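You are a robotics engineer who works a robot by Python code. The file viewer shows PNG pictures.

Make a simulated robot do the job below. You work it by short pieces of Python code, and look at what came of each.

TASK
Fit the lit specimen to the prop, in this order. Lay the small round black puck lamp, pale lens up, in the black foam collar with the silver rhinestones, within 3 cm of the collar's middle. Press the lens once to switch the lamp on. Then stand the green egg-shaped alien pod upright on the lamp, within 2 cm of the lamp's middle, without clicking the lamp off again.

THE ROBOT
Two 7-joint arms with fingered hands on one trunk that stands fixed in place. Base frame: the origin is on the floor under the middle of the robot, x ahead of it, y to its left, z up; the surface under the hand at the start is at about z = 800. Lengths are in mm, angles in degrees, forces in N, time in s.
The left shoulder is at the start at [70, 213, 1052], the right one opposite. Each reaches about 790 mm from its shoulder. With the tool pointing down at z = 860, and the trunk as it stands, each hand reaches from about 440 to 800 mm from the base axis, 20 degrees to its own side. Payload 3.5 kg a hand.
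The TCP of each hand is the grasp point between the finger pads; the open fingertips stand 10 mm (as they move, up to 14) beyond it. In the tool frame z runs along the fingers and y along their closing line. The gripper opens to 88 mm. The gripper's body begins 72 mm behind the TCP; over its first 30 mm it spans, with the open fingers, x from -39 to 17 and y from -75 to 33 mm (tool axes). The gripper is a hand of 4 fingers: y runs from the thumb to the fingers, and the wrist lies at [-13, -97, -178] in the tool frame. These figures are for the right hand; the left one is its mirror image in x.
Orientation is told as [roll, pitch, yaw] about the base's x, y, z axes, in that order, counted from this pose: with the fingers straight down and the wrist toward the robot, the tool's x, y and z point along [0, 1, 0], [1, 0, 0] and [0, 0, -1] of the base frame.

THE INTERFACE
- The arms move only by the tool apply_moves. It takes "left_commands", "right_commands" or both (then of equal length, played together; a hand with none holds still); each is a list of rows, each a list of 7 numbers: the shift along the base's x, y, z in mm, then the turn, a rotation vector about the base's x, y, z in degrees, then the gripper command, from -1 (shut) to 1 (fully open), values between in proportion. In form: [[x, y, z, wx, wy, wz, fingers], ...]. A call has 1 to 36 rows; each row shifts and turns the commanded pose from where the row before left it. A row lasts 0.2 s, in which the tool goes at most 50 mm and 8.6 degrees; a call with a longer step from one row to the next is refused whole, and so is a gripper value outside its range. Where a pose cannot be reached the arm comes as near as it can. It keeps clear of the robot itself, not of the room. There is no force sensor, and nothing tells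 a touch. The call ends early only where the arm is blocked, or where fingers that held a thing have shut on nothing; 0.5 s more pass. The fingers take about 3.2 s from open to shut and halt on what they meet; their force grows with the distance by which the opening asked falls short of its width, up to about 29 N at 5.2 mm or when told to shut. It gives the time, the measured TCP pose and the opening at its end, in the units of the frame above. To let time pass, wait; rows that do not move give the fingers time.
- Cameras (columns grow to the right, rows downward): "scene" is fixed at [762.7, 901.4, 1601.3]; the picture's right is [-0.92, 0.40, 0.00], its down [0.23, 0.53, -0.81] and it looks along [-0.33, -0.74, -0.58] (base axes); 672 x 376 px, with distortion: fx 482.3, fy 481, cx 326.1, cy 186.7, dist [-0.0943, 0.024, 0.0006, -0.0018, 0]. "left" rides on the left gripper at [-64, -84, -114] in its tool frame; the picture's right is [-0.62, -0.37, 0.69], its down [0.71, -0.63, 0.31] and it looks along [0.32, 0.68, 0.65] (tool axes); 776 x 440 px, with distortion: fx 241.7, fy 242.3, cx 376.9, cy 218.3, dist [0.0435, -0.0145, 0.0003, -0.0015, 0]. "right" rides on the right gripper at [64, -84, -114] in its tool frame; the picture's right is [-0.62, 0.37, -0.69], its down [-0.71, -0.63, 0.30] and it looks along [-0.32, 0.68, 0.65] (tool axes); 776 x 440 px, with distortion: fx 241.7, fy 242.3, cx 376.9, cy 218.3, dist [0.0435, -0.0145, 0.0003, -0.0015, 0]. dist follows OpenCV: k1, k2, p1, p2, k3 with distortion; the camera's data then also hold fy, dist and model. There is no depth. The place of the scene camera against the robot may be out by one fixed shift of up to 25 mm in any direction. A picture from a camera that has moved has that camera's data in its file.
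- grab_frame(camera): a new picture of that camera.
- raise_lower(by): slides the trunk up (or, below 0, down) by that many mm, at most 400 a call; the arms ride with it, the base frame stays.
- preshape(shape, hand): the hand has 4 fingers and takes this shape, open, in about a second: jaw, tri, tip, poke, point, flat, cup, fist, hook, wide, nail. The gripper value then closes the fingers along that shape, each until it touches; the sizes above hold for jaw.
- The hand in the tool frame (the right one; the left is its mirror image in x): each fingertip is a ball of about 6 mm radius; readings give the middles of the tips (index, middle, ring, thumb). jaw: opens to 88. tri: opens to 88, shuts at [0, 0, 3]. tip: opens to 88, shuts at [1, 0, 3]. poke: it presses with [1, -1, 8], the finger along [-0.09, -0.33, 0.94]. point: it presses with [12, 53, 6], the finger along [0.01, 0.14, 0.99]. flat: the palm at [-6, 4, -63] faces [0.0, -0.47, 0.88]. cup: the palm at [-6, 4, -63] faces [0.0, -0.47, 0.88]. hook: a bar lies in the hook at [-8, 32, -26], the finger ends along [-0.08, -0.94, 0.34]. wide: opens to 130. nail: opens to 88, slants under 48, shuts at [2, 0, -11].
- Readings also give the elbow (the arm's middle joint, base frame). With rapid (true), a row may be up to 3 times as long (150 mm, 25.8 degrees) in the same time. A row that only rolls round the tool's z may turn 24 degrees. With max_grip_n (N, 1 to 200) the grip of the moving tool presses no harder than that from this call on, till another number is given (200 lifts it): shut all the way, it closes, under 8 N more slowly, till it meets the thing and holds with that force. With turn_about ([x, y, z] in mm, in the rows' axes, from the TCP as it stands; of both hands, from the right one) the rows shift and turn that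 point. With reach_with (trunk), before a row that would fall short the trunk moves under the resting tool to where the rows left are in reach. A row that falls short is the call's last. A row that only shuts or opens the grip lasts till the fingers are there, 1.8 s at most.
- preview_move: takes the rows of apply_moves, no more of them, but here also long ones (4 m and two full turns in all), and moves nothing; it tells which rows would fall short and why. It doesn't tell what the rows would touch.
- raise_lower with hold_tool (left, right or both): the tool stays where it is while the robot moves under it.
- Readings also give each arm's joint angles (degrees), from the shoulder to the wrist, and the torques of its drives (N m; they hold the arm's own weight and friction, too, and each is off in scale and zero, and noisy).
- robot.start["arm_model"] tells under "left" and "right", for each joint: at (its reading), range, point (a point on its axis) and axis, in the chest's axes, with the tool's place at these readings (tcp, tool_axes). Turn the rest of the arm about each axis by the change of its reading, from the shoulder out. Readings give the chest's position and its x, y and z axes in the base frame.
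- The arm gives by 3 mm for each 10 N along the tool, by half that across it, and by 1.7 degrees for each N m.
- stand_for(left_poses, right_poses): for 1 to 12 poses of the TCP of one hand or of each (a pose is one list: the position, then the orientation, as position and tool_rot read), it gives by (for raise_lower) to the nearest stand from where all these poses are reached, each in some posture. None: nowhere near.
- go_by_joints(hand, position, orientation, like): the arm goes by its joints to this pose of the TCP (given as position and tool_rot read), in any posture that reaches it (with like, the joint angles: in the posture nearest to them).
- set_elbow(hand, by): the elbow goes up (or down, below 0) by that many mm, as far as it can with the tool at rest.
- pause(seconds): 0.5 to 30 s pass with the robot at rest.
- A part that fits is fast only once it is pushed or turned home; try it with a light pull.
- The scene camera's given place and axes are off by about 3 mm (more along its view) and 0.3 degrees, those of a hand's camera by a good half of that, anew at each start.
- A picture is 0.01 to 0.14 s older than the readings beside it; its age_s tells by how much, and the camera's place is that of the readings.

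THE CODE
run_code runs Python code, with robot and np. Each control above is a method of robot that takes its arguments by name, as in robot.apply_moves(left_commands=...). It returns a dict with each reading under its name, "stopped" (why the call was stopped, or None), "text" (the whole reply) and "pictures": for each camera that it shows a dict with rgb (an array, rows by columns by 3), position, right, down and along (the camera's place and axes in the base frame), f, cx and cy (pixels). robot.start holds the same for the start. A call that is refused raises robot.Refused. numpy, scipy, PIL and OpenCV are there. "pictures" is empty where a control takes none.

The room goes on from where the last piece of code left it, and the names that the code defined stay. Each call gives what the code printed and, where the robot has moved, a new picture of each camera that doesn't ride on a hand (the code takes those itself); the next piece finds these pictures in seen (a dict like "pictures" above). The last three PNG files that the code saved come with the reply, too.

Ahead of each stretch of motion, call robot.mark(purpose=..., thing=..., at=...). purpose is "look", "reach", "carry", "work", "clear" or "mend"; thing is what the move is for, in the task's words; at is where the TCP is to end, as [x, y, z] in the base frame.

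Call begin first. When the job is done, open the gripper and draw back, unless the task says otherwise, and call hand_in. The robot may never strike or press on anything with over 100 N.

Request:
begin()

```text
The code runs in /workdir/runs/start0.
t: 0.0
left_position: [470.6, 306.8, 1092.6]
left_tool_rot: [0.0, 0.1, 0.1]
left_width: 87.3
left_shape: jaw
left_fingertips: [[-4.9, 48.8, 2.3], [9.3, 50.7, 2.6], [22.6, 50.3, -0.6], [0.0, -49.8, 1.4]]
left_joint angles: [169.9, -12.2, -41.3, 107.2, -43.1, -30.0, 0.7]
left_joint torques: [7.3, -1.68, -1.75, -5.07, -0.01, 0.37, -0.01]
left_elbow: [144.6, 167.5, 1335.1]
right_position: [546.3, -133.3, 1084.0]
right_tool_rot: [0.1, 0.1, 0.0]
right_width: 87.9
right_shape: jaw
right_fingertips: [[4.2, 49.5, 2.2], [-8.4, 49.1, 3.4], [-22.9, 49.7, 0.1], [-0.2, -50.1, 0.7]]
right_joint angles: [163.1, 7.2, 26.0, 94.8, 29.6, -31.6, -6.0]
right_joint torques: [13.39, 1.1, 1.97, -6.79, -0.18, 0.43, 0.01]
right_elbow: [180.6, -239.6, 1324.4]
trunk travel left (down, up): [-615.0, 225.0]
chest position: [2.7, 0.3, 1053.0]
chest axes: [[1.0, 0.0, -0.0025], [0.0, 1.0, -0.0002], [0.0025, 0.0002, 1.0]]
at 0 s; pictures: scene
```

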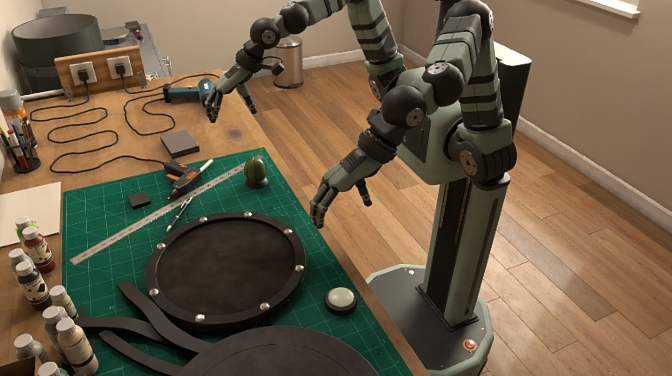

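```python
from PIL import Image
import cv2, json
def save(p,name,scale=1,crop=None):
    im=Image.fromarray(p['rgb'])
    if crop: im=im.crop(crop)
    im=im.resize((int(im.width*scale),int(im.height*scale)),Image.LANCZOS)
    im.save(name)
P0={}
for c in ['scene','left','right']:
    r=robot.grab_frame(camera=c)
    P0[c]=r['pictures'][c]
    print({k:v for k,v in P0[c].items() if k!='rgb'})
    save(P0[c],c+'.png',2)
print(robot.start['arm_model'])
print(robot.start.keys())
```

```text
{'position': array([ 762.7,  901.4, 1601.3]), 'right': array([-0.9158,  0.4017,  0.    ]), 'down': array([ 0.2338,  0.533 , -0.8131]), 'along': array([-0.3266, -0.7447, -0.5821]), 'f': 482.3, 'cx': 326.1, 'cy': 186.7, 'fy': 481.0, 'dist': array([-0.0943,  0.024 ,  0.0006, -0.0018,  0.    ]), 'model': 'radial', 'age_s': 0.035}
{'position': array([ 387.6,  241.3, 1208.3]), 'right': array([-0.3689, -0.6205, -0.692 ]), 'down': array([-0.631 ,  0.7138, -0.3037]), 'along': array([ 0.6824,  0.3246, -0.6549]), 'f': 241.7, 'cx': 376.9, 'cy': 218.3, 'fy': 242.3, 'dist': array([ 0.0435, -0.0145,  0.0003, -0.0015,  0.    ]), 'model': 'radial', 'age_s': 0.031}
{'position': array([ 463.3,  -69. , 1197.4]), 'right': array([ 0.3695, -0.6201,  0.6922]), 'down': array([-0.6295, -0.7149, -0.3044]), 'along': array([ 0.6836, -0.3232, -0.6544]), 'f': 241.7, 'cx': 376.9, 'cy': 218.3, 'fy': 242.3, 'dist': array([ 0.0435, -0.0145,  0.0003, -0.0015,  0.    ]), 'model': 'radial', 'age_s': 0.033}
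{'left': {'at': [169.89, -12.16, -41.32, 107.22, -43.1, -29.95, 0.68], 'range': [[-66.0, 170.0], [-23.0, 147.0], [-147.0, 147.0], [2.0, 144.0], [-84.0, 84.0], [-115.0, 115.0], [-172.0, 172.0]], 'point': [[67.4, 145.1, 0.4], [67.4, 212.6, 0.4], [82.3, 194.0, 85.6], [139.4, 169.1, 284.7], [301.2, 319.2, 249.7], [367.8, 318.8, 221.7], [401.1, 318.8, 177.9]], 'axis': [[0.0, -1.0, -0.0002], [-0.9849, 0.0, 0.1731], [-0.1692, 0.2109, -0.9628], [-0.6229, 0.7341, 0.2703], [0.3877, -0.0104, 0.9217], [-0.0095, -0.9999, -0.0073], [-0.6051, -0.0001, 0.7962]], 'slides': [False, False, False, False, False, False, False], 'tcp': [465.4, 306.2, 44.2], 'tool_axes': [[0.0, 1.0, 0.0001], [1.0, 0.0, 0.0041], [0.0041, 0.0001, -1.0]]}, 'right': {'at': [163.14, 7.24, 26.0, 94.81, 29.63, -31.57, -6.02], 'range': [[-66.0, 170.0], [-23.0, 147.0], [-147.0, 147.0], [2.0, 144.0], [-84.0, 84.0], [-115.0, 115.0], [-172.0, 172.0]], 'point': [[67.4, -145.7, 0.3], [67.4, -213.1, 0.3], [92.6, -224.3, 84.4], [176.9, -237.8, 274.7], [375.6, -142.0, 238.5], [442.8, -146.0, 212.3], [476.1, -146.0, 168.5]], 'axis': [[0.0, -1.0, -0.0002], [0.9577, 0.0001, -0.2877], [0.2854, -0.1263, 0.95], [-0.3873, 0.8916, 0.2348], [-0.3579, 0.0894, -0.9295], [-0.0835, -0.9945, -0.0635], [0.605, 0.0001, -0.7962]], 'slides': [False, False, False, False, False, False, False], 'tcp': [540.4, -133.4, 34.8], 'tool_axes': [[0.0, 1.0, 0.0001], [1.0, 0.0, 0.004], [0.004, 0.0001, -1.0]]}}
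dict_keys(['stopped', 'text', 't', 'left_position', 'left_tool_rot', 'left_width', 'left_shape', 'left_fingertips', 'left_joint angles', 'left_joint torques', 'left_elbow', 'right_position', 'right_tool_rot', 'right_width', 'right_shape', 'right_fingertips', 'right_joint angles', 'right_joint torques', 'right_elbow', 'trunk travel left (down, up)', 'chest position', 'chest axes', 'pictures', 'arm_model'])
at 0 s; pictures: scene.png, left.png, right.png
```

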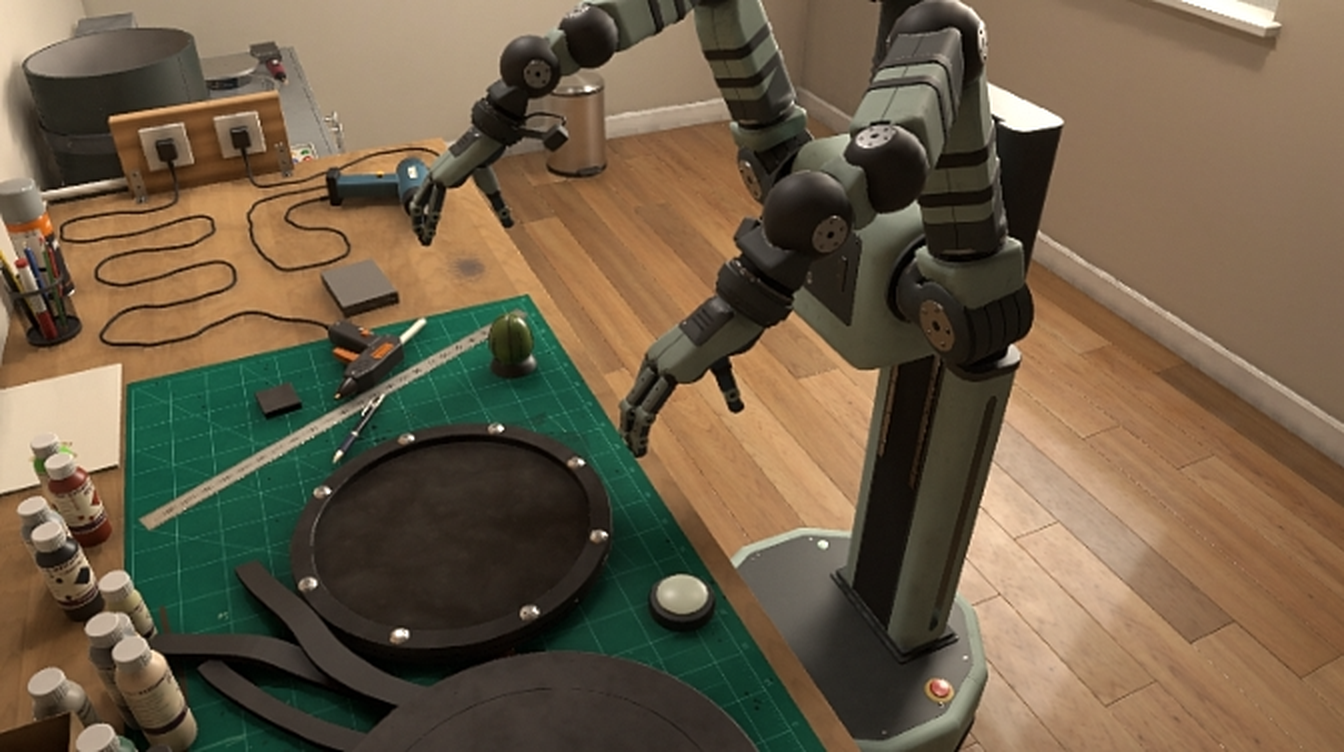

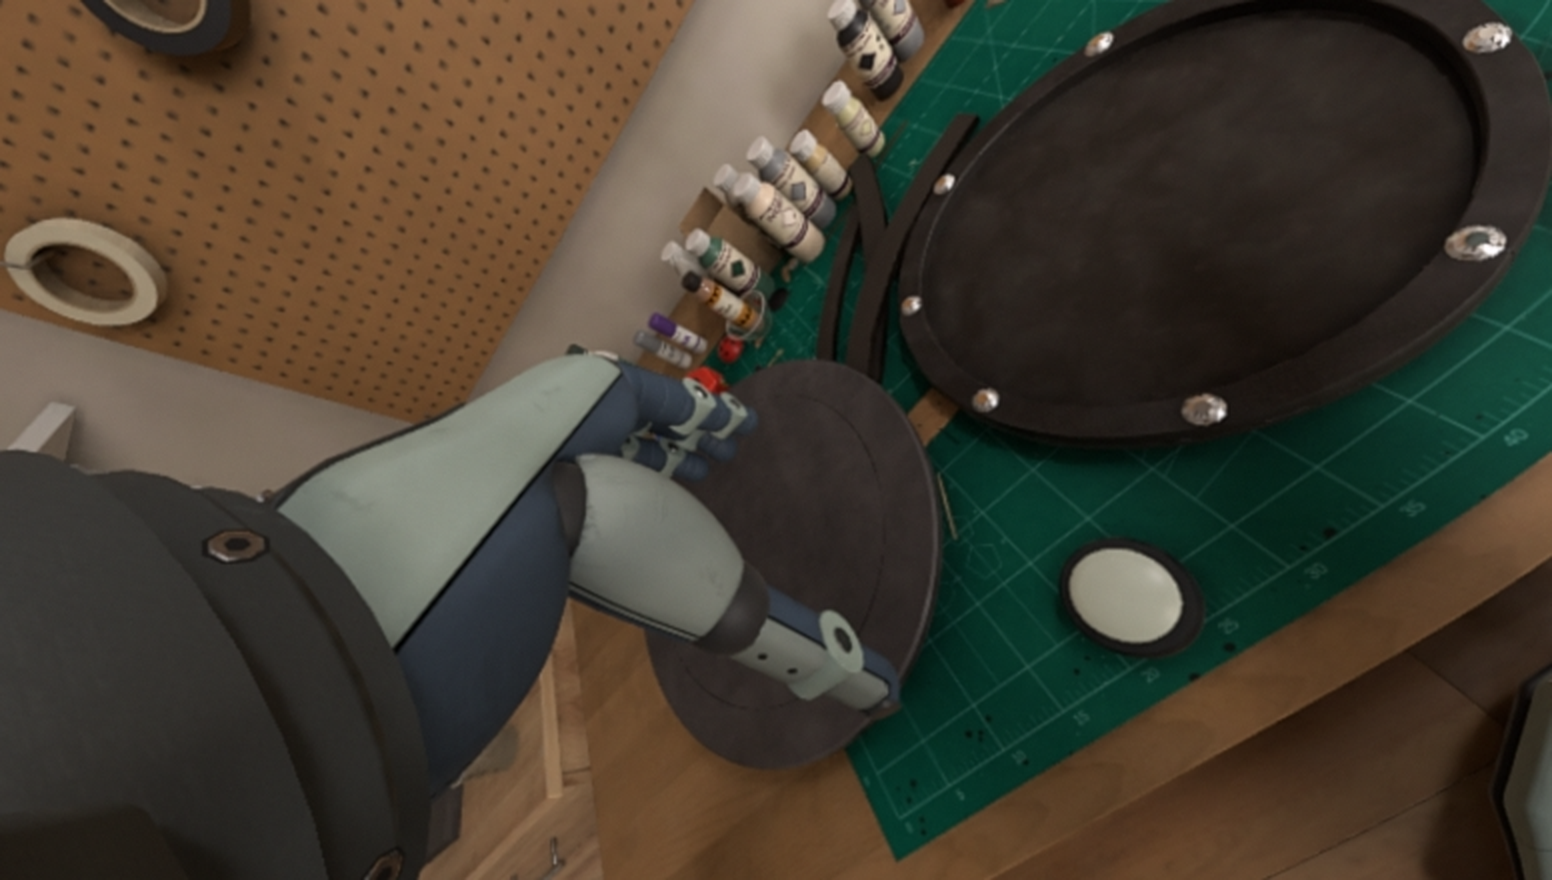

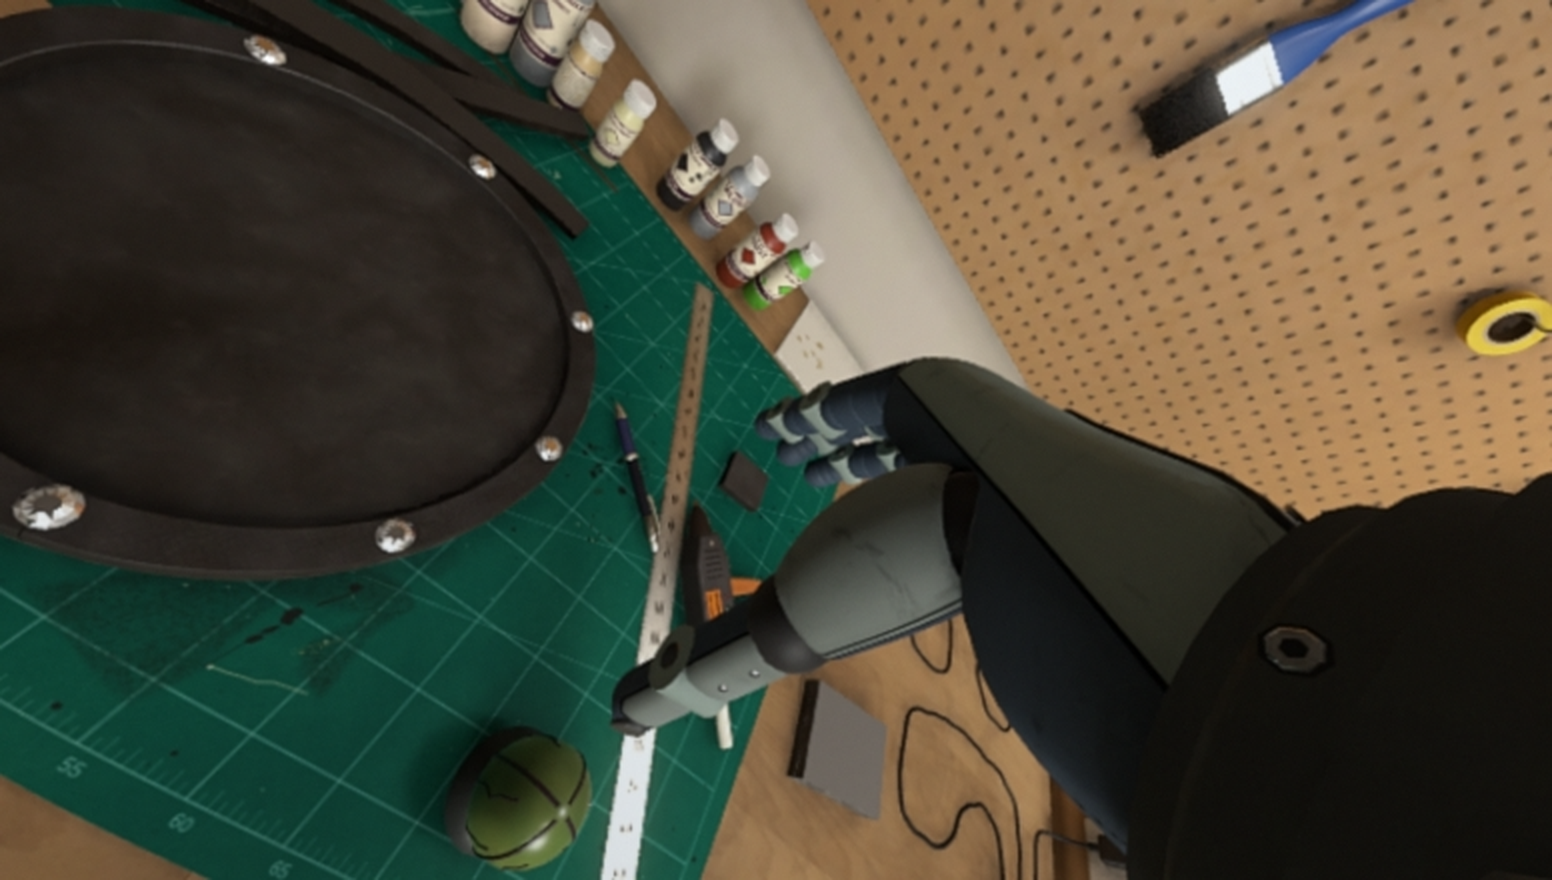

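```python
def K(p): return np.array([[p['f'],0,p['cx']],[0,p.get('fy',p['f']),p['cy']],[0,0,1.]])
def Rm(p): return np.array([p['right'],p['down'],p['along']])
def ray(p,uv):
    uv=np.array(uv,float).reshape(-1,1,2)
    n=cv2.undistortPointsIter(uv,K(p),np.array(p['dist']),None,None,(cv2.TERM_CRITERIA_COUNT|cv2.TERM_CRITERIA_EPS,100,1e-9)).reshape(-1,2)
    d=np.c_[n,np.ones(len(n))]@Rm(p)
    d/=np.linalg.norm(d,axis=1)[:,None]
    return d if len(d)>1 else d[0]
def proj(p,X,off=0):
    X=np.array(X,float).reshape(-1,3)
    c=(X-p['position']-off)@Rm(p).T
    uv,_=cv2.projectPoints(c,np.zeros(3),np.zeros(3),K(p),np.array(p['dist']))
    uv=uv.reshape(-1,2)
    return uv if len(uv)>1 else uv[0]
def onz(p,uv,z,off=0):
    d=ray(p,uv); o=p['position']+off
    return o+d*((z-o[2])/d[...,2])[...,None] if d.ndim>1 else o+d*(z-o[2])/d[2]
def tri(obs):
    A=np.zeros((3,3));b=np.zeros(3)
    for p,uv in obs:
        d=ray(p,uv);M=np.eye(3)-np.outer(d,d);A+=M;b+=M@p['position']
    X=np.linalg.solve(A,b)
    return X,[np.round(proj(p,X)-np.array(uv),1) for p,uv in obs]
save(P0['scene'],'a.png',5,(130,140,380,350))
save(P0['left'],'b.png',8,(510,250,620,345))
save(P0['right'],'c.png',8,(205,345,320,440))
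```

```text
at 0 s; pictures: a.png, b.png, c.png
```

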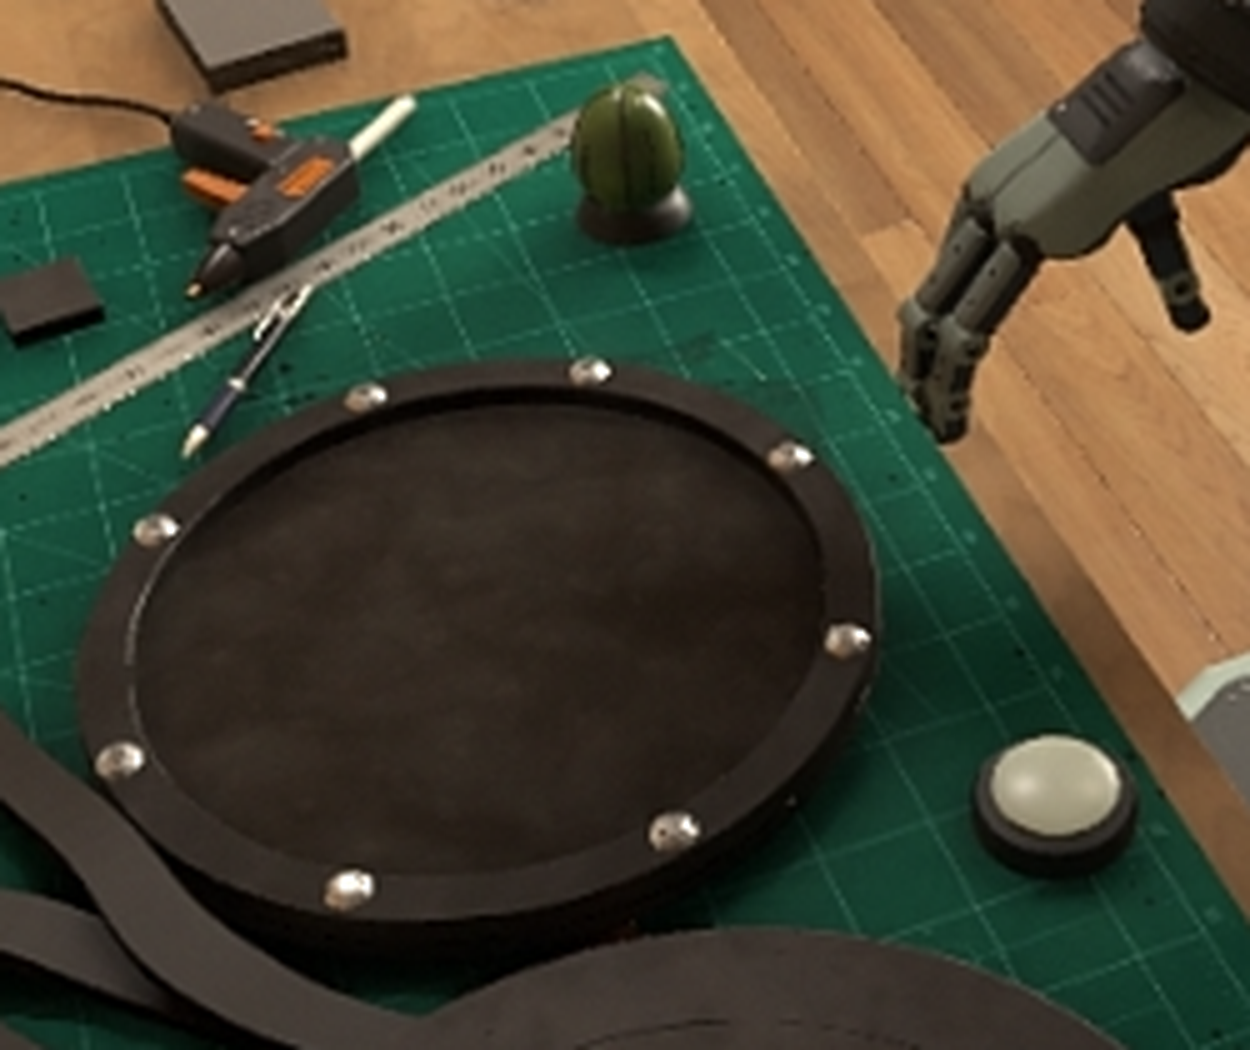

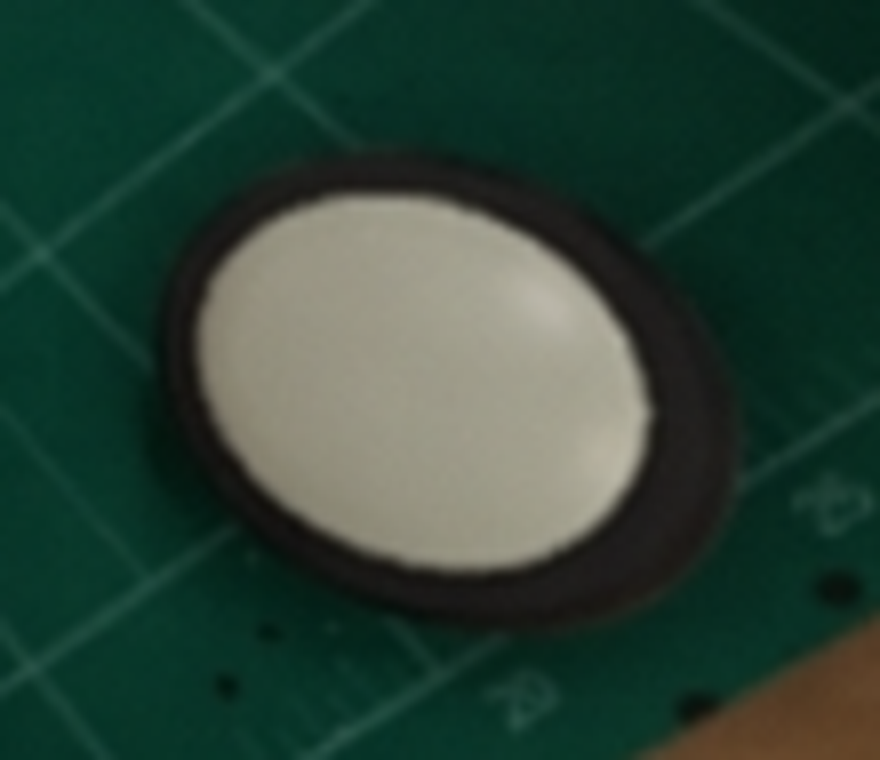

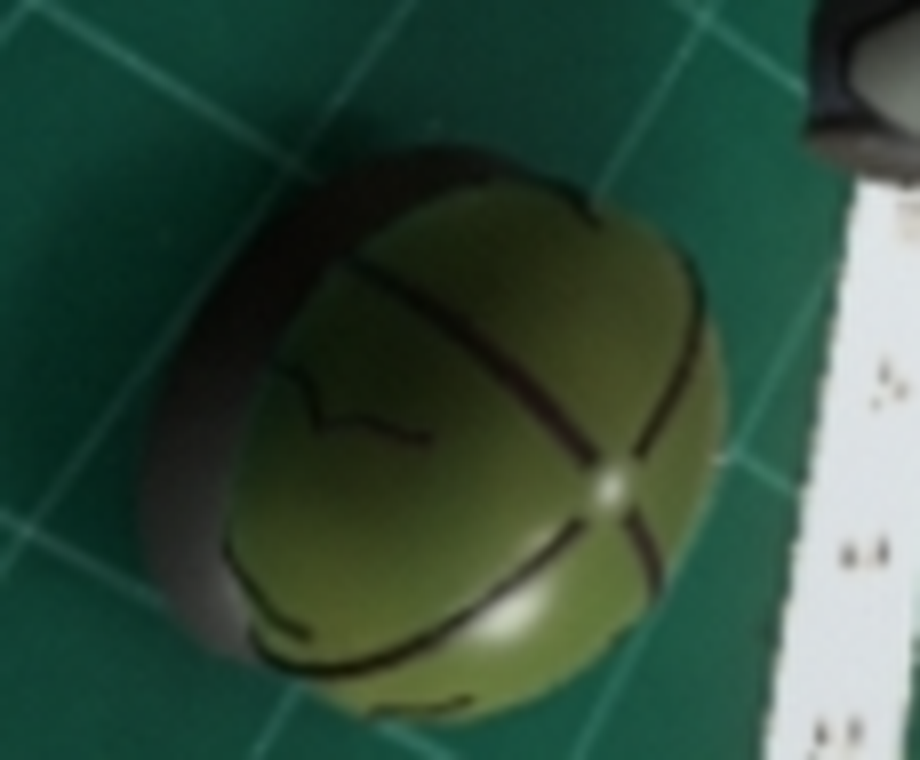

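```python
def uz(pts,s,off=(0,0)): return (np.array(pts,float)+.5)/s-.5+np.array(off)
S=uz([(590,372),(791,456),(847,638),(674,830),(350,889),(120,760),(156,529),(366,397)],5,(130,140))
L=uz([(1099,43),(944,184),(911,305),(985,400),(1204,409),(1475,243),(1487,38)],2)
R_=uz([(265,49),(482,166),(582,321),(548,448),(395,535),(49,507)],2)
np.set_printoptions(precision=1,suppress=True)
print(onz(P0['scene'],S,830));print(onz(P0['left'],L,830));print(onz(P0['right'],R_,830))
```

```text
[[561.4 -55.9 830. ]
 [489.8  46.7 830. ]
 [509.5 173.7 830. ]
 [614.6 248.7 830. ]
 [744.1 226.7 830. ]
 [820.6 119.5 830. ]
 [784.6 -23.3 830. ]
 [671.3 -81.8 830. ]]
[[778.4 -42.5 830. ]
 [814.2 101.4 830. ]
 [736.8 208.5 830. ]
 [606.6 231.9 830. ]
 [501.8 157.5 830. ]
 [482.7  29.8 830. ]
 [553.6 -73.7 830. ]]
[[735.4 211.5 830. ]
 [812.2 104.1 830. ]
 [775.6 -39.8 830. ]
 [661.  -98.6 830. ]
 [551.1 -73.2 830. ]
 [479.9  30.1 830. ]]
at 0 s; pictures: none, as the robot has not moved
```

```python
from scipy.optimize import least_squares
# index by scene: A..H
li={6:0,5:1,4:2,3:3,2:4,1:5,0:6}; ri={4:0,5:1,6:2,7:3,0:4,1:5}
for k in range(8):
    if k in li and k in ri: print(k,tri([(P0['left'],L[li[k]]),(P0['right'],R_[ri[k]])]))
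def res(x):
    off=x[:3];X=x[3:].reshape(8,3);r=[]
    for k in range(8):
        r+=list(proj(P0['scene'],X[k],off)-S[k])
        if k in li: r+=list(proj(P0['left'],X[k])-L[li[k]])
        if k in ri: r+=list(proj(P0['right'],X[k])-R_[ri[k]])
    return np.array(r)
s=least_squares(res,np.r_[0,0,0,onz(P0['scene'],S,830).ravel()])
OFF=s.x[:3];X=s.x[3:].reshape(8,3);print(OFF,X,X.mean(0),np.abs(s.fun).max())
def circ(P):
    s=least_squares(lambda x:np.linalg.norm(P[:,:2]-x[:2],axis=1)-x[2],[*P[:,:2].mean(0),30]);return s.x,s.fun
print(circ(X))
def fixs(p):
    q=dict(p);q['position']=p['position']+OFF;return q
SC=fixs(P0['scene'])
print('lens',tri([(SC,uz((1056,786),5,(130,140))),(P0['left'],uz((423,382),8,(510,250)))]))
print('podtop',tri([(SC,uz((624,87),5,(130,140))),(P0['right'],uz((611,488),8,(205,345)))]))
print('pen tip',tri([(SC,uz((185,457),5,(130,140))),(P0['right'],uz((617,402),2))]))
print('ruler corner',tri([(SC,uz((144,524),2)),(P0['right'],uz((705,288),2))]))
```

```text
0 (array([552. , -73. , 830.9]), [array([1.3, 0.2]), array([ 0.6, -0.9])])
1 (array([481.1,  30.2, 831.2]), [array([1.9, 0.4]), array([ 1.4, -1.3])])
4 (array([733. , 208.8, 833.7]), [array([0.1, 0.1]), array([ 0.1, -0.2])])
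5 (array([809.5, 102.7, 833.5]), [array([0.2, 0.1]), array([ 0.2, -0.2])])
6 (array([774. , -39.9, 833.1]), [array([0.5, 0.2]), array([ 0.3, -0.4])])
[-10.5 -21.6  -2.6] [[552.1 -72.6 831. ]
 [481.   30.7 831.1]
 [500.8 158.2 833.6]
 [605.  232.  833. ]
 [733.6 209.3 832.8]
 [809.8 102.8 832.9]
 [774.2 -39.8 832.8]
 [660.8 -98.7 830.8]] [639.7  65.2 832.2] 1.6542077116175733
(array([644.4,  68.2, 168.3]), array([ 0.1, -0.7,  1.1,  0.1, -1.4,  0.7,  0.6, -0.6]))
lens (array([449.1, 266.7, 825.2]), [array([0.2, 0. ]), array([-0.1, -0.4])])
podtop (array([ 480.5, -234. ,  891.8]), [array([-0.2, -0. ]), array([-0.5,  0.4])])
pen tip (array([ 753.5, -113.5,  811.6]), [array([-0.3, -0.1]), array([-0.4,  0.1])])
ruler corner (array([981. , -94.4, 807.6]), [array([-0.1, -0.1]), array([-0.1,  0. ])])
at 0 s; pictures: none, as the robot has not moved
```

```python
def ortho(p,x0,x1,y0,y1,z,res=0.5):
    xs=np.arange(x1,x0,-res);ys=np.arange(y1,y0,-res)
    G=np.stack(np.meshgrid(xs,ys,indexing='ij'),-1)
    X=np.concatenate([G,np.full(G.shape[:2]+(1,),z)],-1).reshape(-1,3)
    c=(X-p['position'])@Rm(p).T
    x=c[:,0]/c[:,2];y=c[:,1]/c[:,2];r2=x*x+y*y;k1,k2,p1,p2,k3=p['dist']
    f=1+k1*r2+k2*r2**2
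    xd=x*f+2*p1*x*y+p2*(r2+2*x*x);yd=y*f+p1*(r2+2*y*y)+2*p2*x*y
    u=p['f']*xd+p['cx'];v=p['fy']*yd+p['cy']
    bad=(c[:,2]<=0)|(r2>4);u[bad]=-10
    return cv2.remap(p['rgb'],u.reshape(G.shape[:2]).astype('f4'),v.reshape(G.shape[:2]).astype('f4'),cv2.INTER_CUBIC)
ims=[ortho(p,360,860,-320,480,803,0.8) for p in (SC,P0['left'],P0['right'])]
for n,i in zip('abc',ims): Image.fromarray((255*(i/255.)**0.7).astype('u1')).save(n+'.png')
```

```text
at 0 s; pictures: a.png, b.png, c.png
```

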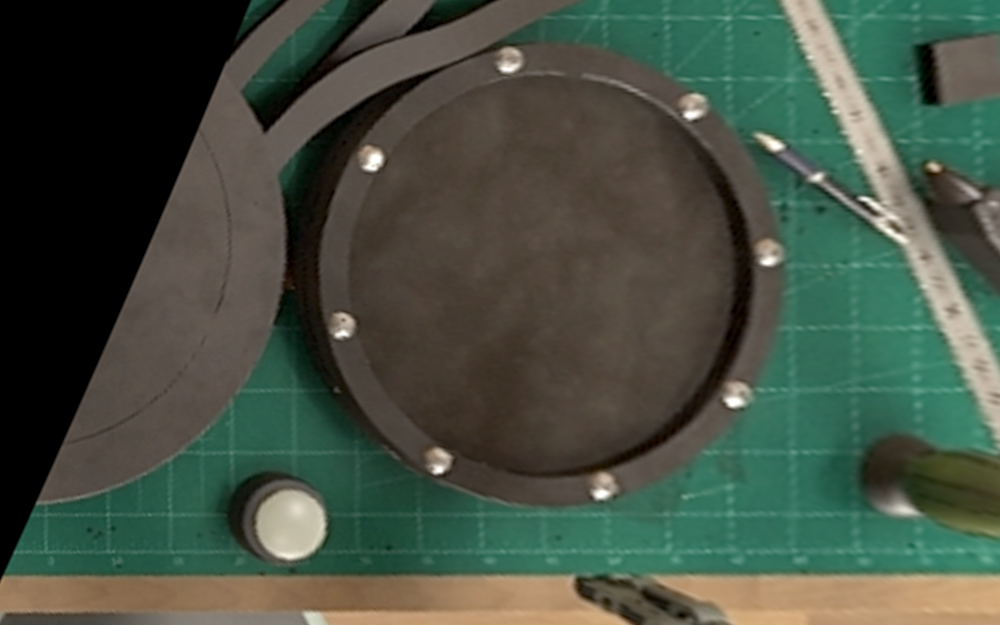

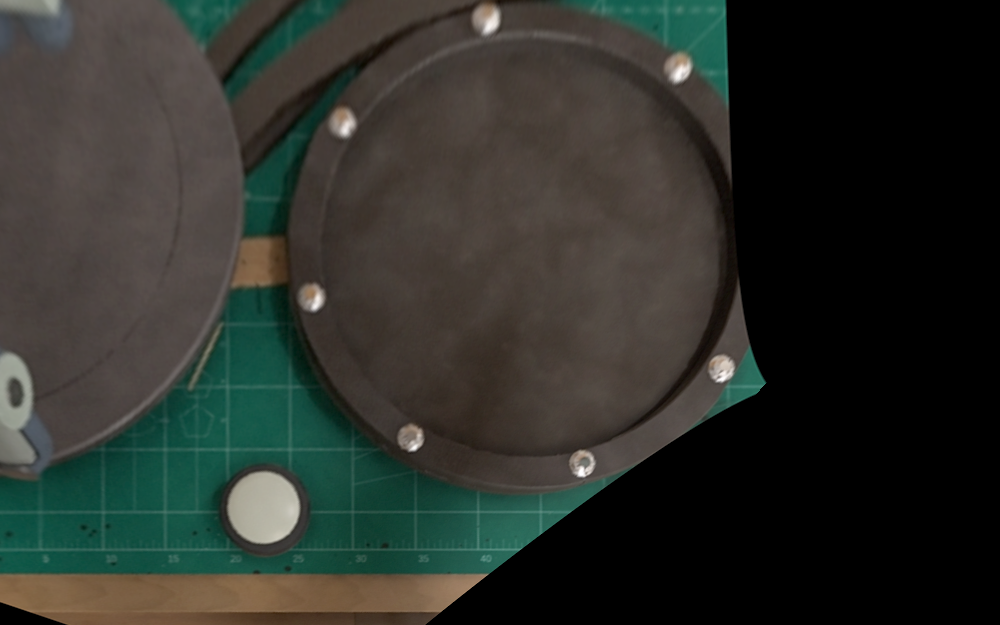

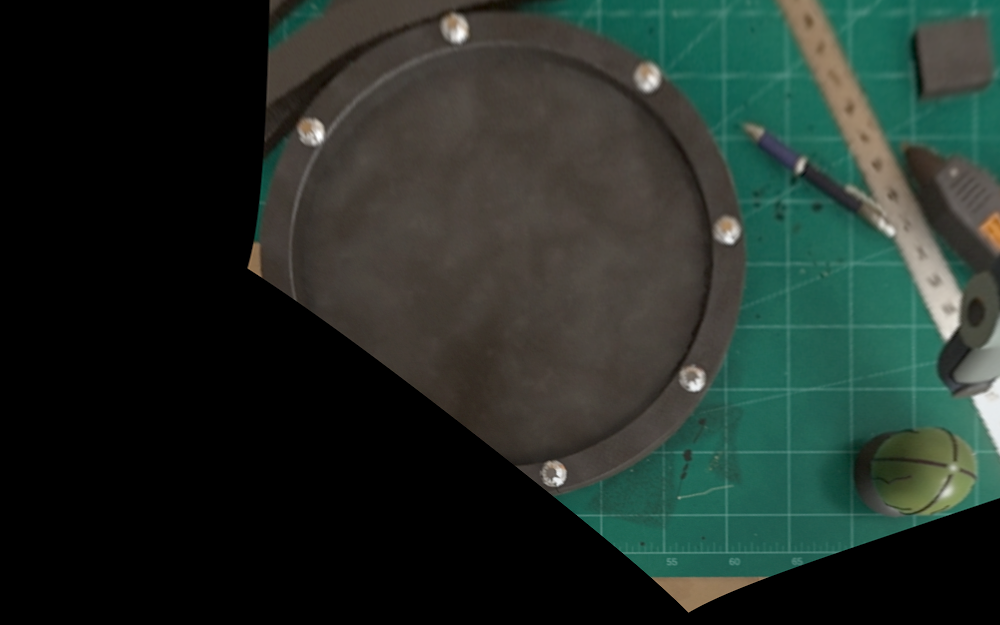

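```python
from scipy.ndimage import gaussian_filter as gf
def hp(i):
    g=i.astype(float).mean(2);return gf(g,2)-gf(g,10)
for z in range(800,832,2):
    a,b,c=[hp(ortho(p,550,740,-25,160,z,1))[10:-10,10:-10].ravel() for p in (SC,P0['left'],P0['right'])]
    print(z,*['%.3f'%np.corrcoef(u,v)[0,1] for u,v in((a,b),(a,c),(b,c))])
def overlay(p,name,crop,s,circles=(),pts=(),gamma=0.7):
    im=Image.fromarray((255*(p['rgb']/255.)**gamma).astype('u1')).crop(crop);im=np.array(im.resize((im.width*s,im.height*s),Image.BICUBIC))
    t=np.linspace(0,2*np.pi,48,endpoint=False)
    for (x,y,z,r) in circles:
        uv=(proj(p,np.c_[x+r*np.cos(t),y+r*np.sin(t),np.full(len(t),z)])-np.array(crop[:2])+.5)*s-.5
        for u in uv: cv2.circle(im,tuple(int(round(k)) for k in u),1,(255,0,0),-1)
    for X in pts:
        u=(proj(p,X)-np.array(crop[:2])+.5)*s-.5
        cv2.circle(im,tuple(int(round(k)) for k in u),3,(0,255,255),-1)
    if name: Image.fromarray(im).save(name)
    return im
overlay(SC,'a.png',(315,278,368,322),18,[(449.5,267,803,35),(449.5,267,818,35),(449.5,267,823,27.5)],[(449.5,267,827)])
overlay(SC,'b.png',(232,148,282,196),18,[(480.5,-234,803,32),(480.5,-234,848,31)],[(480.5,-234,892)]);
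```

```text
800 -0.205 0.007 -0.017
802 -0.180 -0.057 0.042
804 -0.124 -0.109 0.121
806 -0.036 -0.137 0.216
808 0.078 -0.117 0.326
810 0.221 -0.024 0.452
812 0.395 0.163 0.587
814 0.591 0.443 0.721
816 0.779 0.745 0.831
818 0.913 0.927 0.896
820 0.947 0.858 0.900
822 0.870 0.587 0.837
824 0.705 0.269 0.721
826 0.502 0.027 0.577
828 0.303 -0.106 0.428
830 0.131 -0.148 0.290
at 0 s; pictures: a.png, b.png
```

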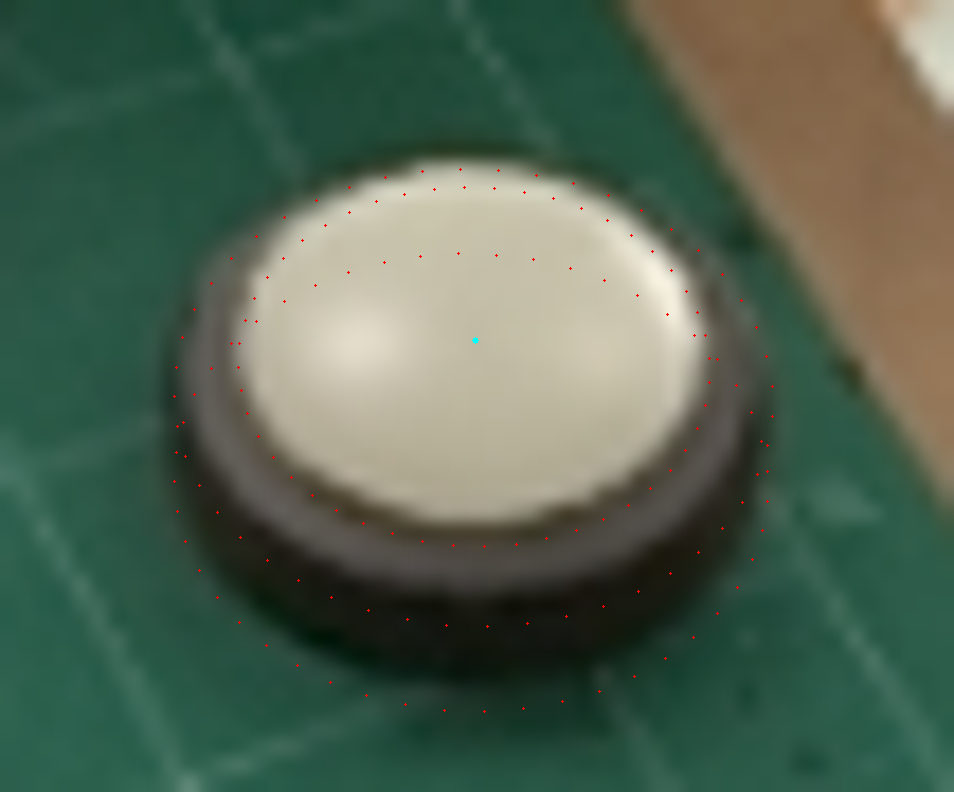

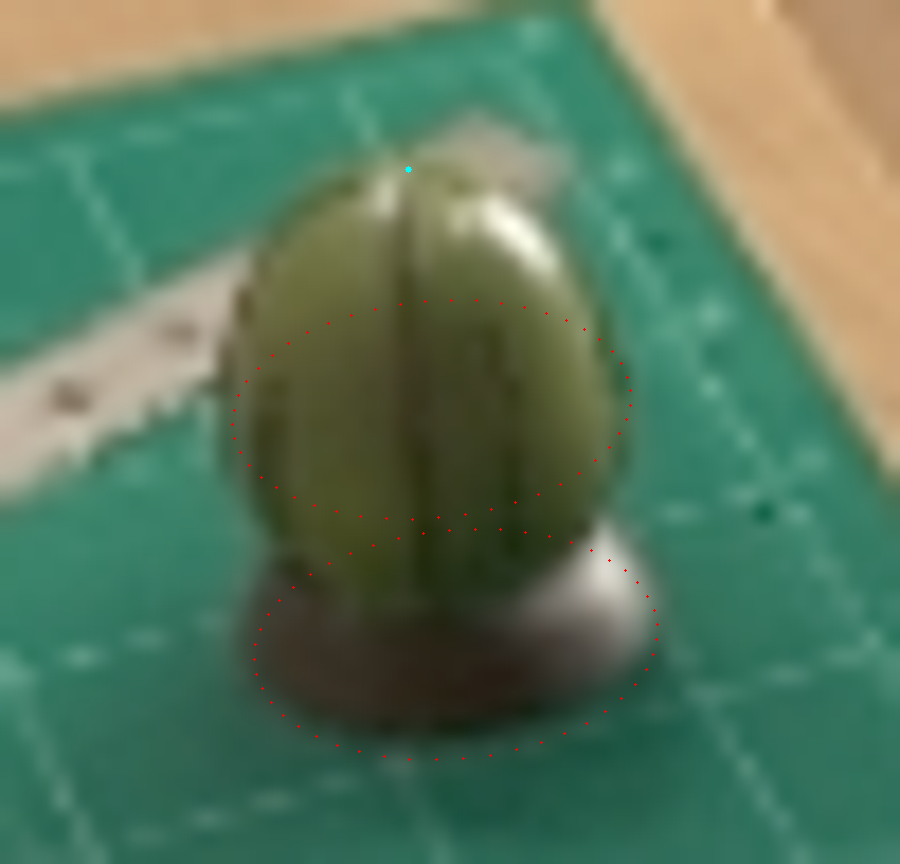

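```python
from scipy.spatial.transform import Rotation as Rot
r=robot.preview_move(left_commands=[[-21,-40,-190,0,0,0,1],[0,0,-84,0,0,0,1],[0,0,60,0,0,0,1],[195,-199,0,0,0,0,1],[0,0,-44,0,0,0,1]])
print(r['text'])
r=robot.preview_move(right_commands=[[-66,-101,-130,0,0,0,1],[0,0,-106,0,0,0,1],[0,0,80,0,0,0,1],[164,302,0,0,0,25,1],[0,0,-40,0,0,0,1]])
print(r['text'])
r=robot.preview_move(right_commands=[[-66,-101,-130,0,0,0,1],[0,0,-106,0,0,0,1],[0,0,80,0,0,0,1],[164,302,0,0,0,0,1],[0,0,-40,0,0,0,1]])
print(r['text'])
```

```text
every row is in reach
left fingertips at the last pose, as now bent (base frame): [[693.0, 62.0, 834.0], [694.0, 76.0, 833.0], [694.0, 90.0, 836.0], [594.0, 67.0, 835.0]]
every row is in reach
right fingertips at the last pose, as now bent (base frame): [[685.0, 93.0, 887.0], [692.0, 81.0, 886.0], [698.0, 68.0, 889.0], [597.0, 47.0, 888.0]]
every row is in reach
right fingertips at the last pose, as now bent (base frame): [[692.0, 73.0, 887.0], [693.0, 59.0, 886.0], [693.0, 45.0, 889.0], [593.0, 68.0, 888.0]]
at 0 s; pictures: scene
```

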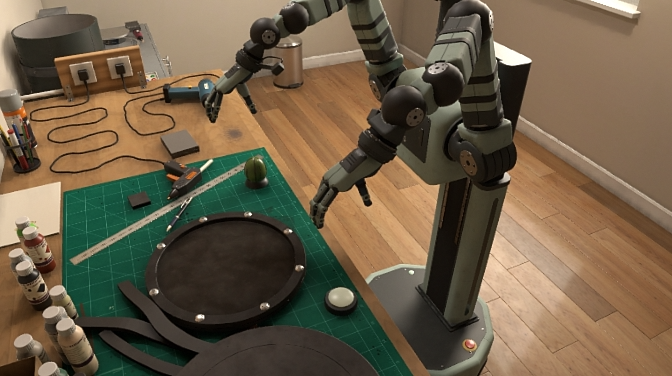

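```python
from scipy.interpolate import BSpline
ST=dict(robot.start)
def upd(r,show=('left','right')):
    for k,v in r.items():
        if k!='pictures': ST[k]=v
    print('t',r.get('t'),'stopped',r.get('stopped'))
    for h in show:
        print(h,ST[h+'_position'],ST[h+'_tool_rot'],ST[h+'_width'],ST[h+'_fingertips'],'\n   q',ST[h+'_joint angles'],'tau',ST[h+'_joint torques'])
    return r
def path_rows(pts,n,rot=(0,0,0),g=1,ease=True):
    pts=np.array(pts,float);k=min(len(pts)-1,2)
    kn=np.r_[[0]*k,np.linspace(0,1,len(pts)-k+1),[1]*k]
    C=BSpline(kn,pts,k)(np.linspace(0,1,500))
    s=np.r_[0,np.cumsum(np.linalg.norm(np.diff(C,axis=0),axis=1))];s/=s[-1]
    u=np.linspace(0,1,n+1)
    if ease: u=0.8*(0.5-0.5*np.cos(np.pi*u))+0.2*u
    Q=np.stack([np.interp(u,s,C[:,i]) for i in range(3)],1)
    gs=np.broadcast_to(g,(n,))
    return [[*map(float,Q[i+1]-Q[i]),*map(float,np.array(rot)*(u[i+1]-u[i])),float(gs[i])] for i in range(n)]
CMD={h:np.array(ST[h+'_position'],float) for h in('left','right')}
def go(h,way,n,rot=(0,0,0),g=1,**kw):
    rows=path_rows([CMD[h],*way],n,rot,g)
    r=robot.apply_moves(**{h+'_commands':rows},**kw)
    CMD[h]=np.array(way[-1],float)
    return upd(r,(h,))
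robot.mark(purpose='reach',thing='puck lamp',at=[449.5,267,818])
upd(robot.preshape(shape='tri',hand='left'),('left',))
go('left',[[449.5,267,960],[449.5,267,872]],8)
P1=robot.grab_frame(camera='left')['pictures']['left']
overlay(P1,'a.png',(0,0,776,440),2,[(449.5,267,803,35),(449.5,267,822,35),(449.5,267,827,27.5)]);
```

```text
t 0.9 stopped None
left [470.3, 306.6, 1093.0] [0.0, 0.1, 0.1] 86.4 [[-7.0, 48.8, 2.7], [6.6, 49.6, 2.8], [20.5, -6.2, -42.2], [0.0, -49.8, 1.4]] 
   q [169.9, -12.2, -41.3, 107.2, -43.1, -30.1, 0.8] tau [7.24, -1.9, -1.72, -5.02, 0.01, 0.38, -0.02]
t 3.5 stopped None
left [449.2, 264.0, 872.6] [0.0, 0.1, 0.1] 86.4 [[-7.0, 48.8, 2.7], [6.6, 49.6, 2.8], [21.5, -5.8, -45.8], [0.0, -49.8, 1.4]] 
   q [149.8, -12.1, -29.8, 132.8, -33.0, 13.8, -10.5] tau [9.6, -1.24, -1.94, -2.69, -0.24, 0.41, -0.01]
at 4 s; pictures: scene, a.png
```

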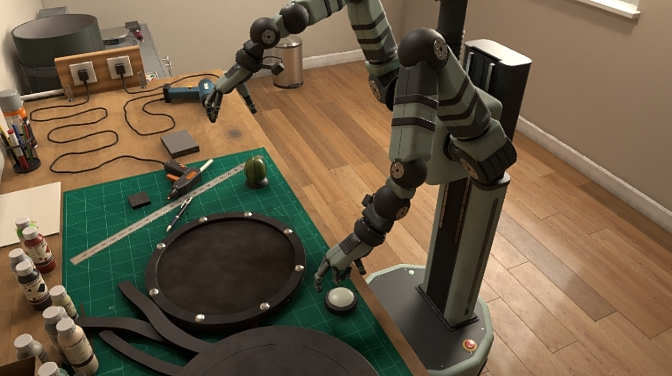

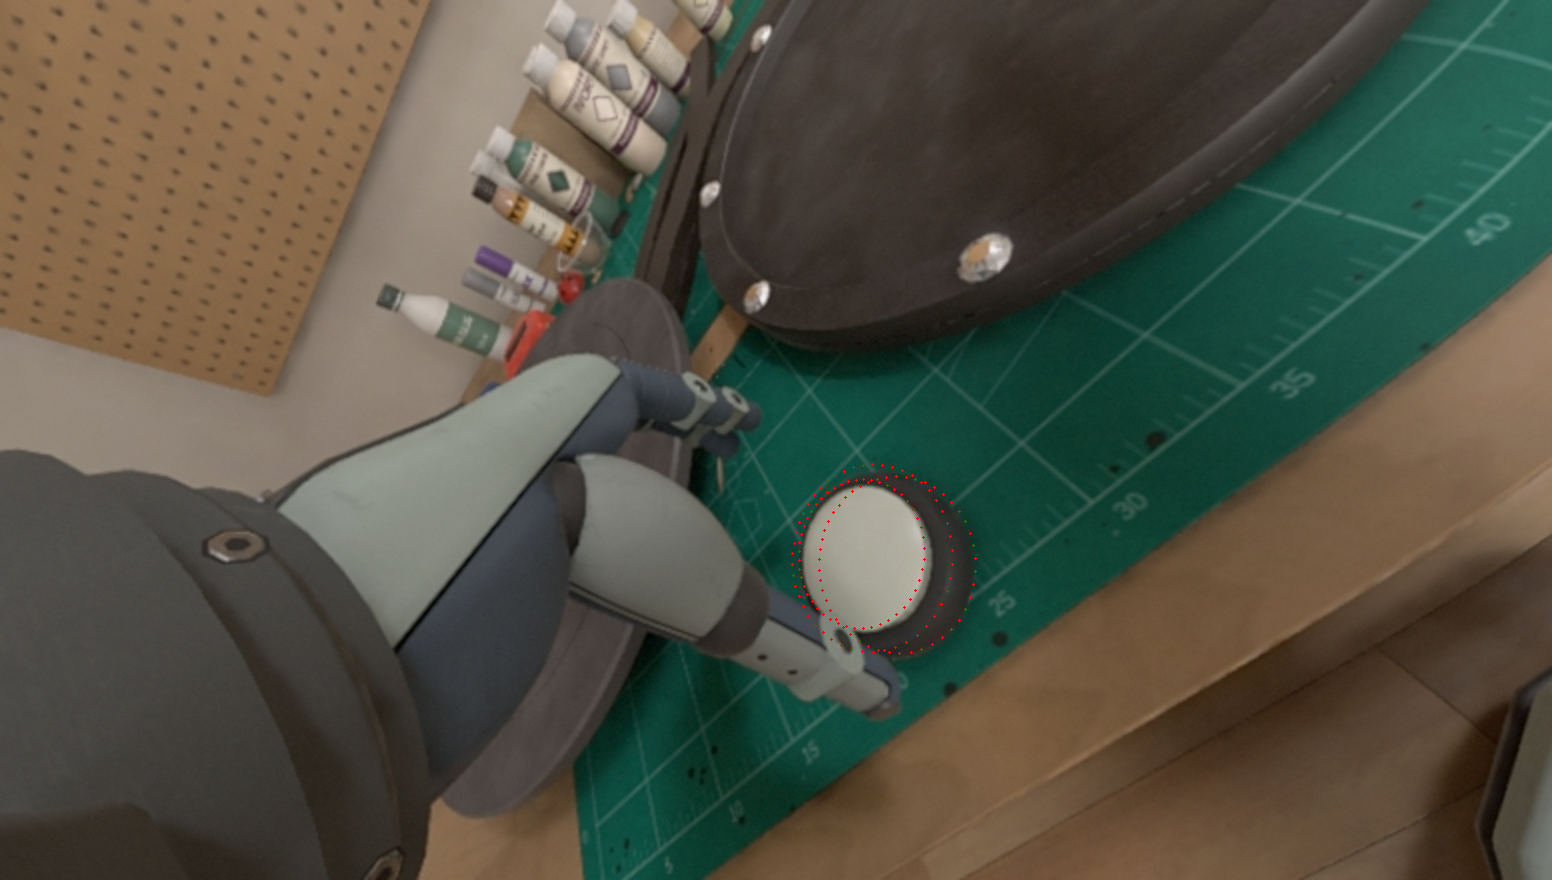

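```python
print(ST['text'])
r=robot.grab_frame(camera='left');print(r['text']);P1=r['pictures']['left']
def lens_contour(p,seed,thr=110,up=6,half=60):
    x0,y0=max(0,int(seed[0]-half)),max(0,int(seed[1]-half))
    im=p['rgb'][y0:y0+2*half,x0:x0+2*half,0]
    im=cv2.resize(im,None,fx=up,fy=up,interpolation=cv2.INTER_CUBIC)
    m=(im>thr).astype('u1');n,lab=cv2.connectedComponents(m)
    m=(lab==lab[int((seed[1]-y0)*up),int((seed[0]-x0)*up)]).astype('u1')
    c=max(cv2.findContours(m,cv2.RETR_EXTERNAL,cv2.CHAIN_APPROX_NONE)[0],key=len)[:,0]
    return uz(c[::4],up,(x0,y0))
c0=lens_contour(P0['left'],(563,297),100);c1=lens_contour(P1,(433,280),125);cs=lens_contour(SC,(341,297),125)
def fitc(P):
    s=least_squares(lambda x:np.linalg.norm(P[:,:2]-x[:2],axis=1)-x[2],[*P[:,:2].mean(0),30],loss='cauchy',f_scale=0.4);return s.x,np.round(np.median(np.abs(s.fun)),2)
for z in (822,824,826,828,830):
    print(z,[fitc(onz(p,c,z)) for p,c in((P0['left'],c0),(P1,c1),(SC,cs))])
a=ortho(P1,390,560,100,400,803,0.25);b=ortho(P0['left'],390,560,100,400,803,0.25)
Image.fromarray(np.vstack([a,b])).save('a.png')
```

```text
t: 3.5
left_position: [449.2, 264.0, 872.6]
left_tool_rot: [0.0, 0.1, 0.1]
left_width: 86.4
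left_shape: tri
left_fingertips: [[-7.0, 48.8, 2.7], [6.6, 49.6, 2.8], [21.5, -5.8, -45.8], [0.0, -49.8, 1.4]]
left_joint angles: [149.8, -12.1, -29.8, 132.8, -33.0, 13.8, -10.5]
left_joint torques: [9.6, -1.24, -1.94, -2.69, -0.24, 0.41, -0.01]
left_elbow: [240.4, 167.5, 1294.3]
right_position: [546.2, -133.7, 1084.4]
right_tool_rot: [0.1, 0.1, 0.0]
right_width: 87.9
right_shape: jaw
right_fingertips: [[4.2, 49.5, 2.2], [-8.4, 49.1, 3.4], [-22.9, 49.7, 0.1], [-0.2, -50.1, 0.7]]
right_joint angles: [163.2, 7.2, 26.0, 94.8, 29.7, -31.7, -6.1]
right_joint torques: [13.0, 0.75, 2.12, -6.79, -0.18, 0.41, -0.01]
right_elbow: [180.6, -239.6, 1324.4]
left joints allow a turn about the tool's z of: [200.0, 0.0]
trunk travel left (down, up): [-615.0, 225.0]
chest position: [2.9, 0.1, 1053.0]
chest axes: [[1.0, 0.0, -0.0028], [0.0, 1.0, -0.0001], [0.0028, 0.0001, 1.0]]
taken
822 [(array([451. , 267.8,  27.1]), np.float64(0.1)), (array([449.3, 268.3,  26.3]), np.float64(0.17)), (array([447.9, 262.4,  26.4]), np.float64(0.21))]
824 [(array([450.7, 267.7,  26.9]), np.float64(0.09)), (array([448.2, 267.5,  26. ]), np.float64(0.17)), (array([448.7, 264. ,  26.3]), np.float64(0.21))]
826 [(array([450.3, 267.5,  26.8]), np.float64(0.09)), (array([447.2, 266.6,  25.7]), np.float64(0.17)), (array([449.4, 265.6,  26.2]), np.float64(0.21))]
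828 [(array([450. , 267.4,  26.7]), np.float64(0.09)), (array([446.2, 265.8,  25.4]), np.float64(0.17)), (array([450.2, 267.1,  26.2]), np.float64(0.21))]
830 [(array([449.7, 267.2,  26.5]), np.float64(0.09)), (array([445.2, 265. ,  25. ]), np.float64(0.16)), (array([451. , 268.7,  26.1]), np.float64(0.21))]
at 4 s; pictures: a.png
```

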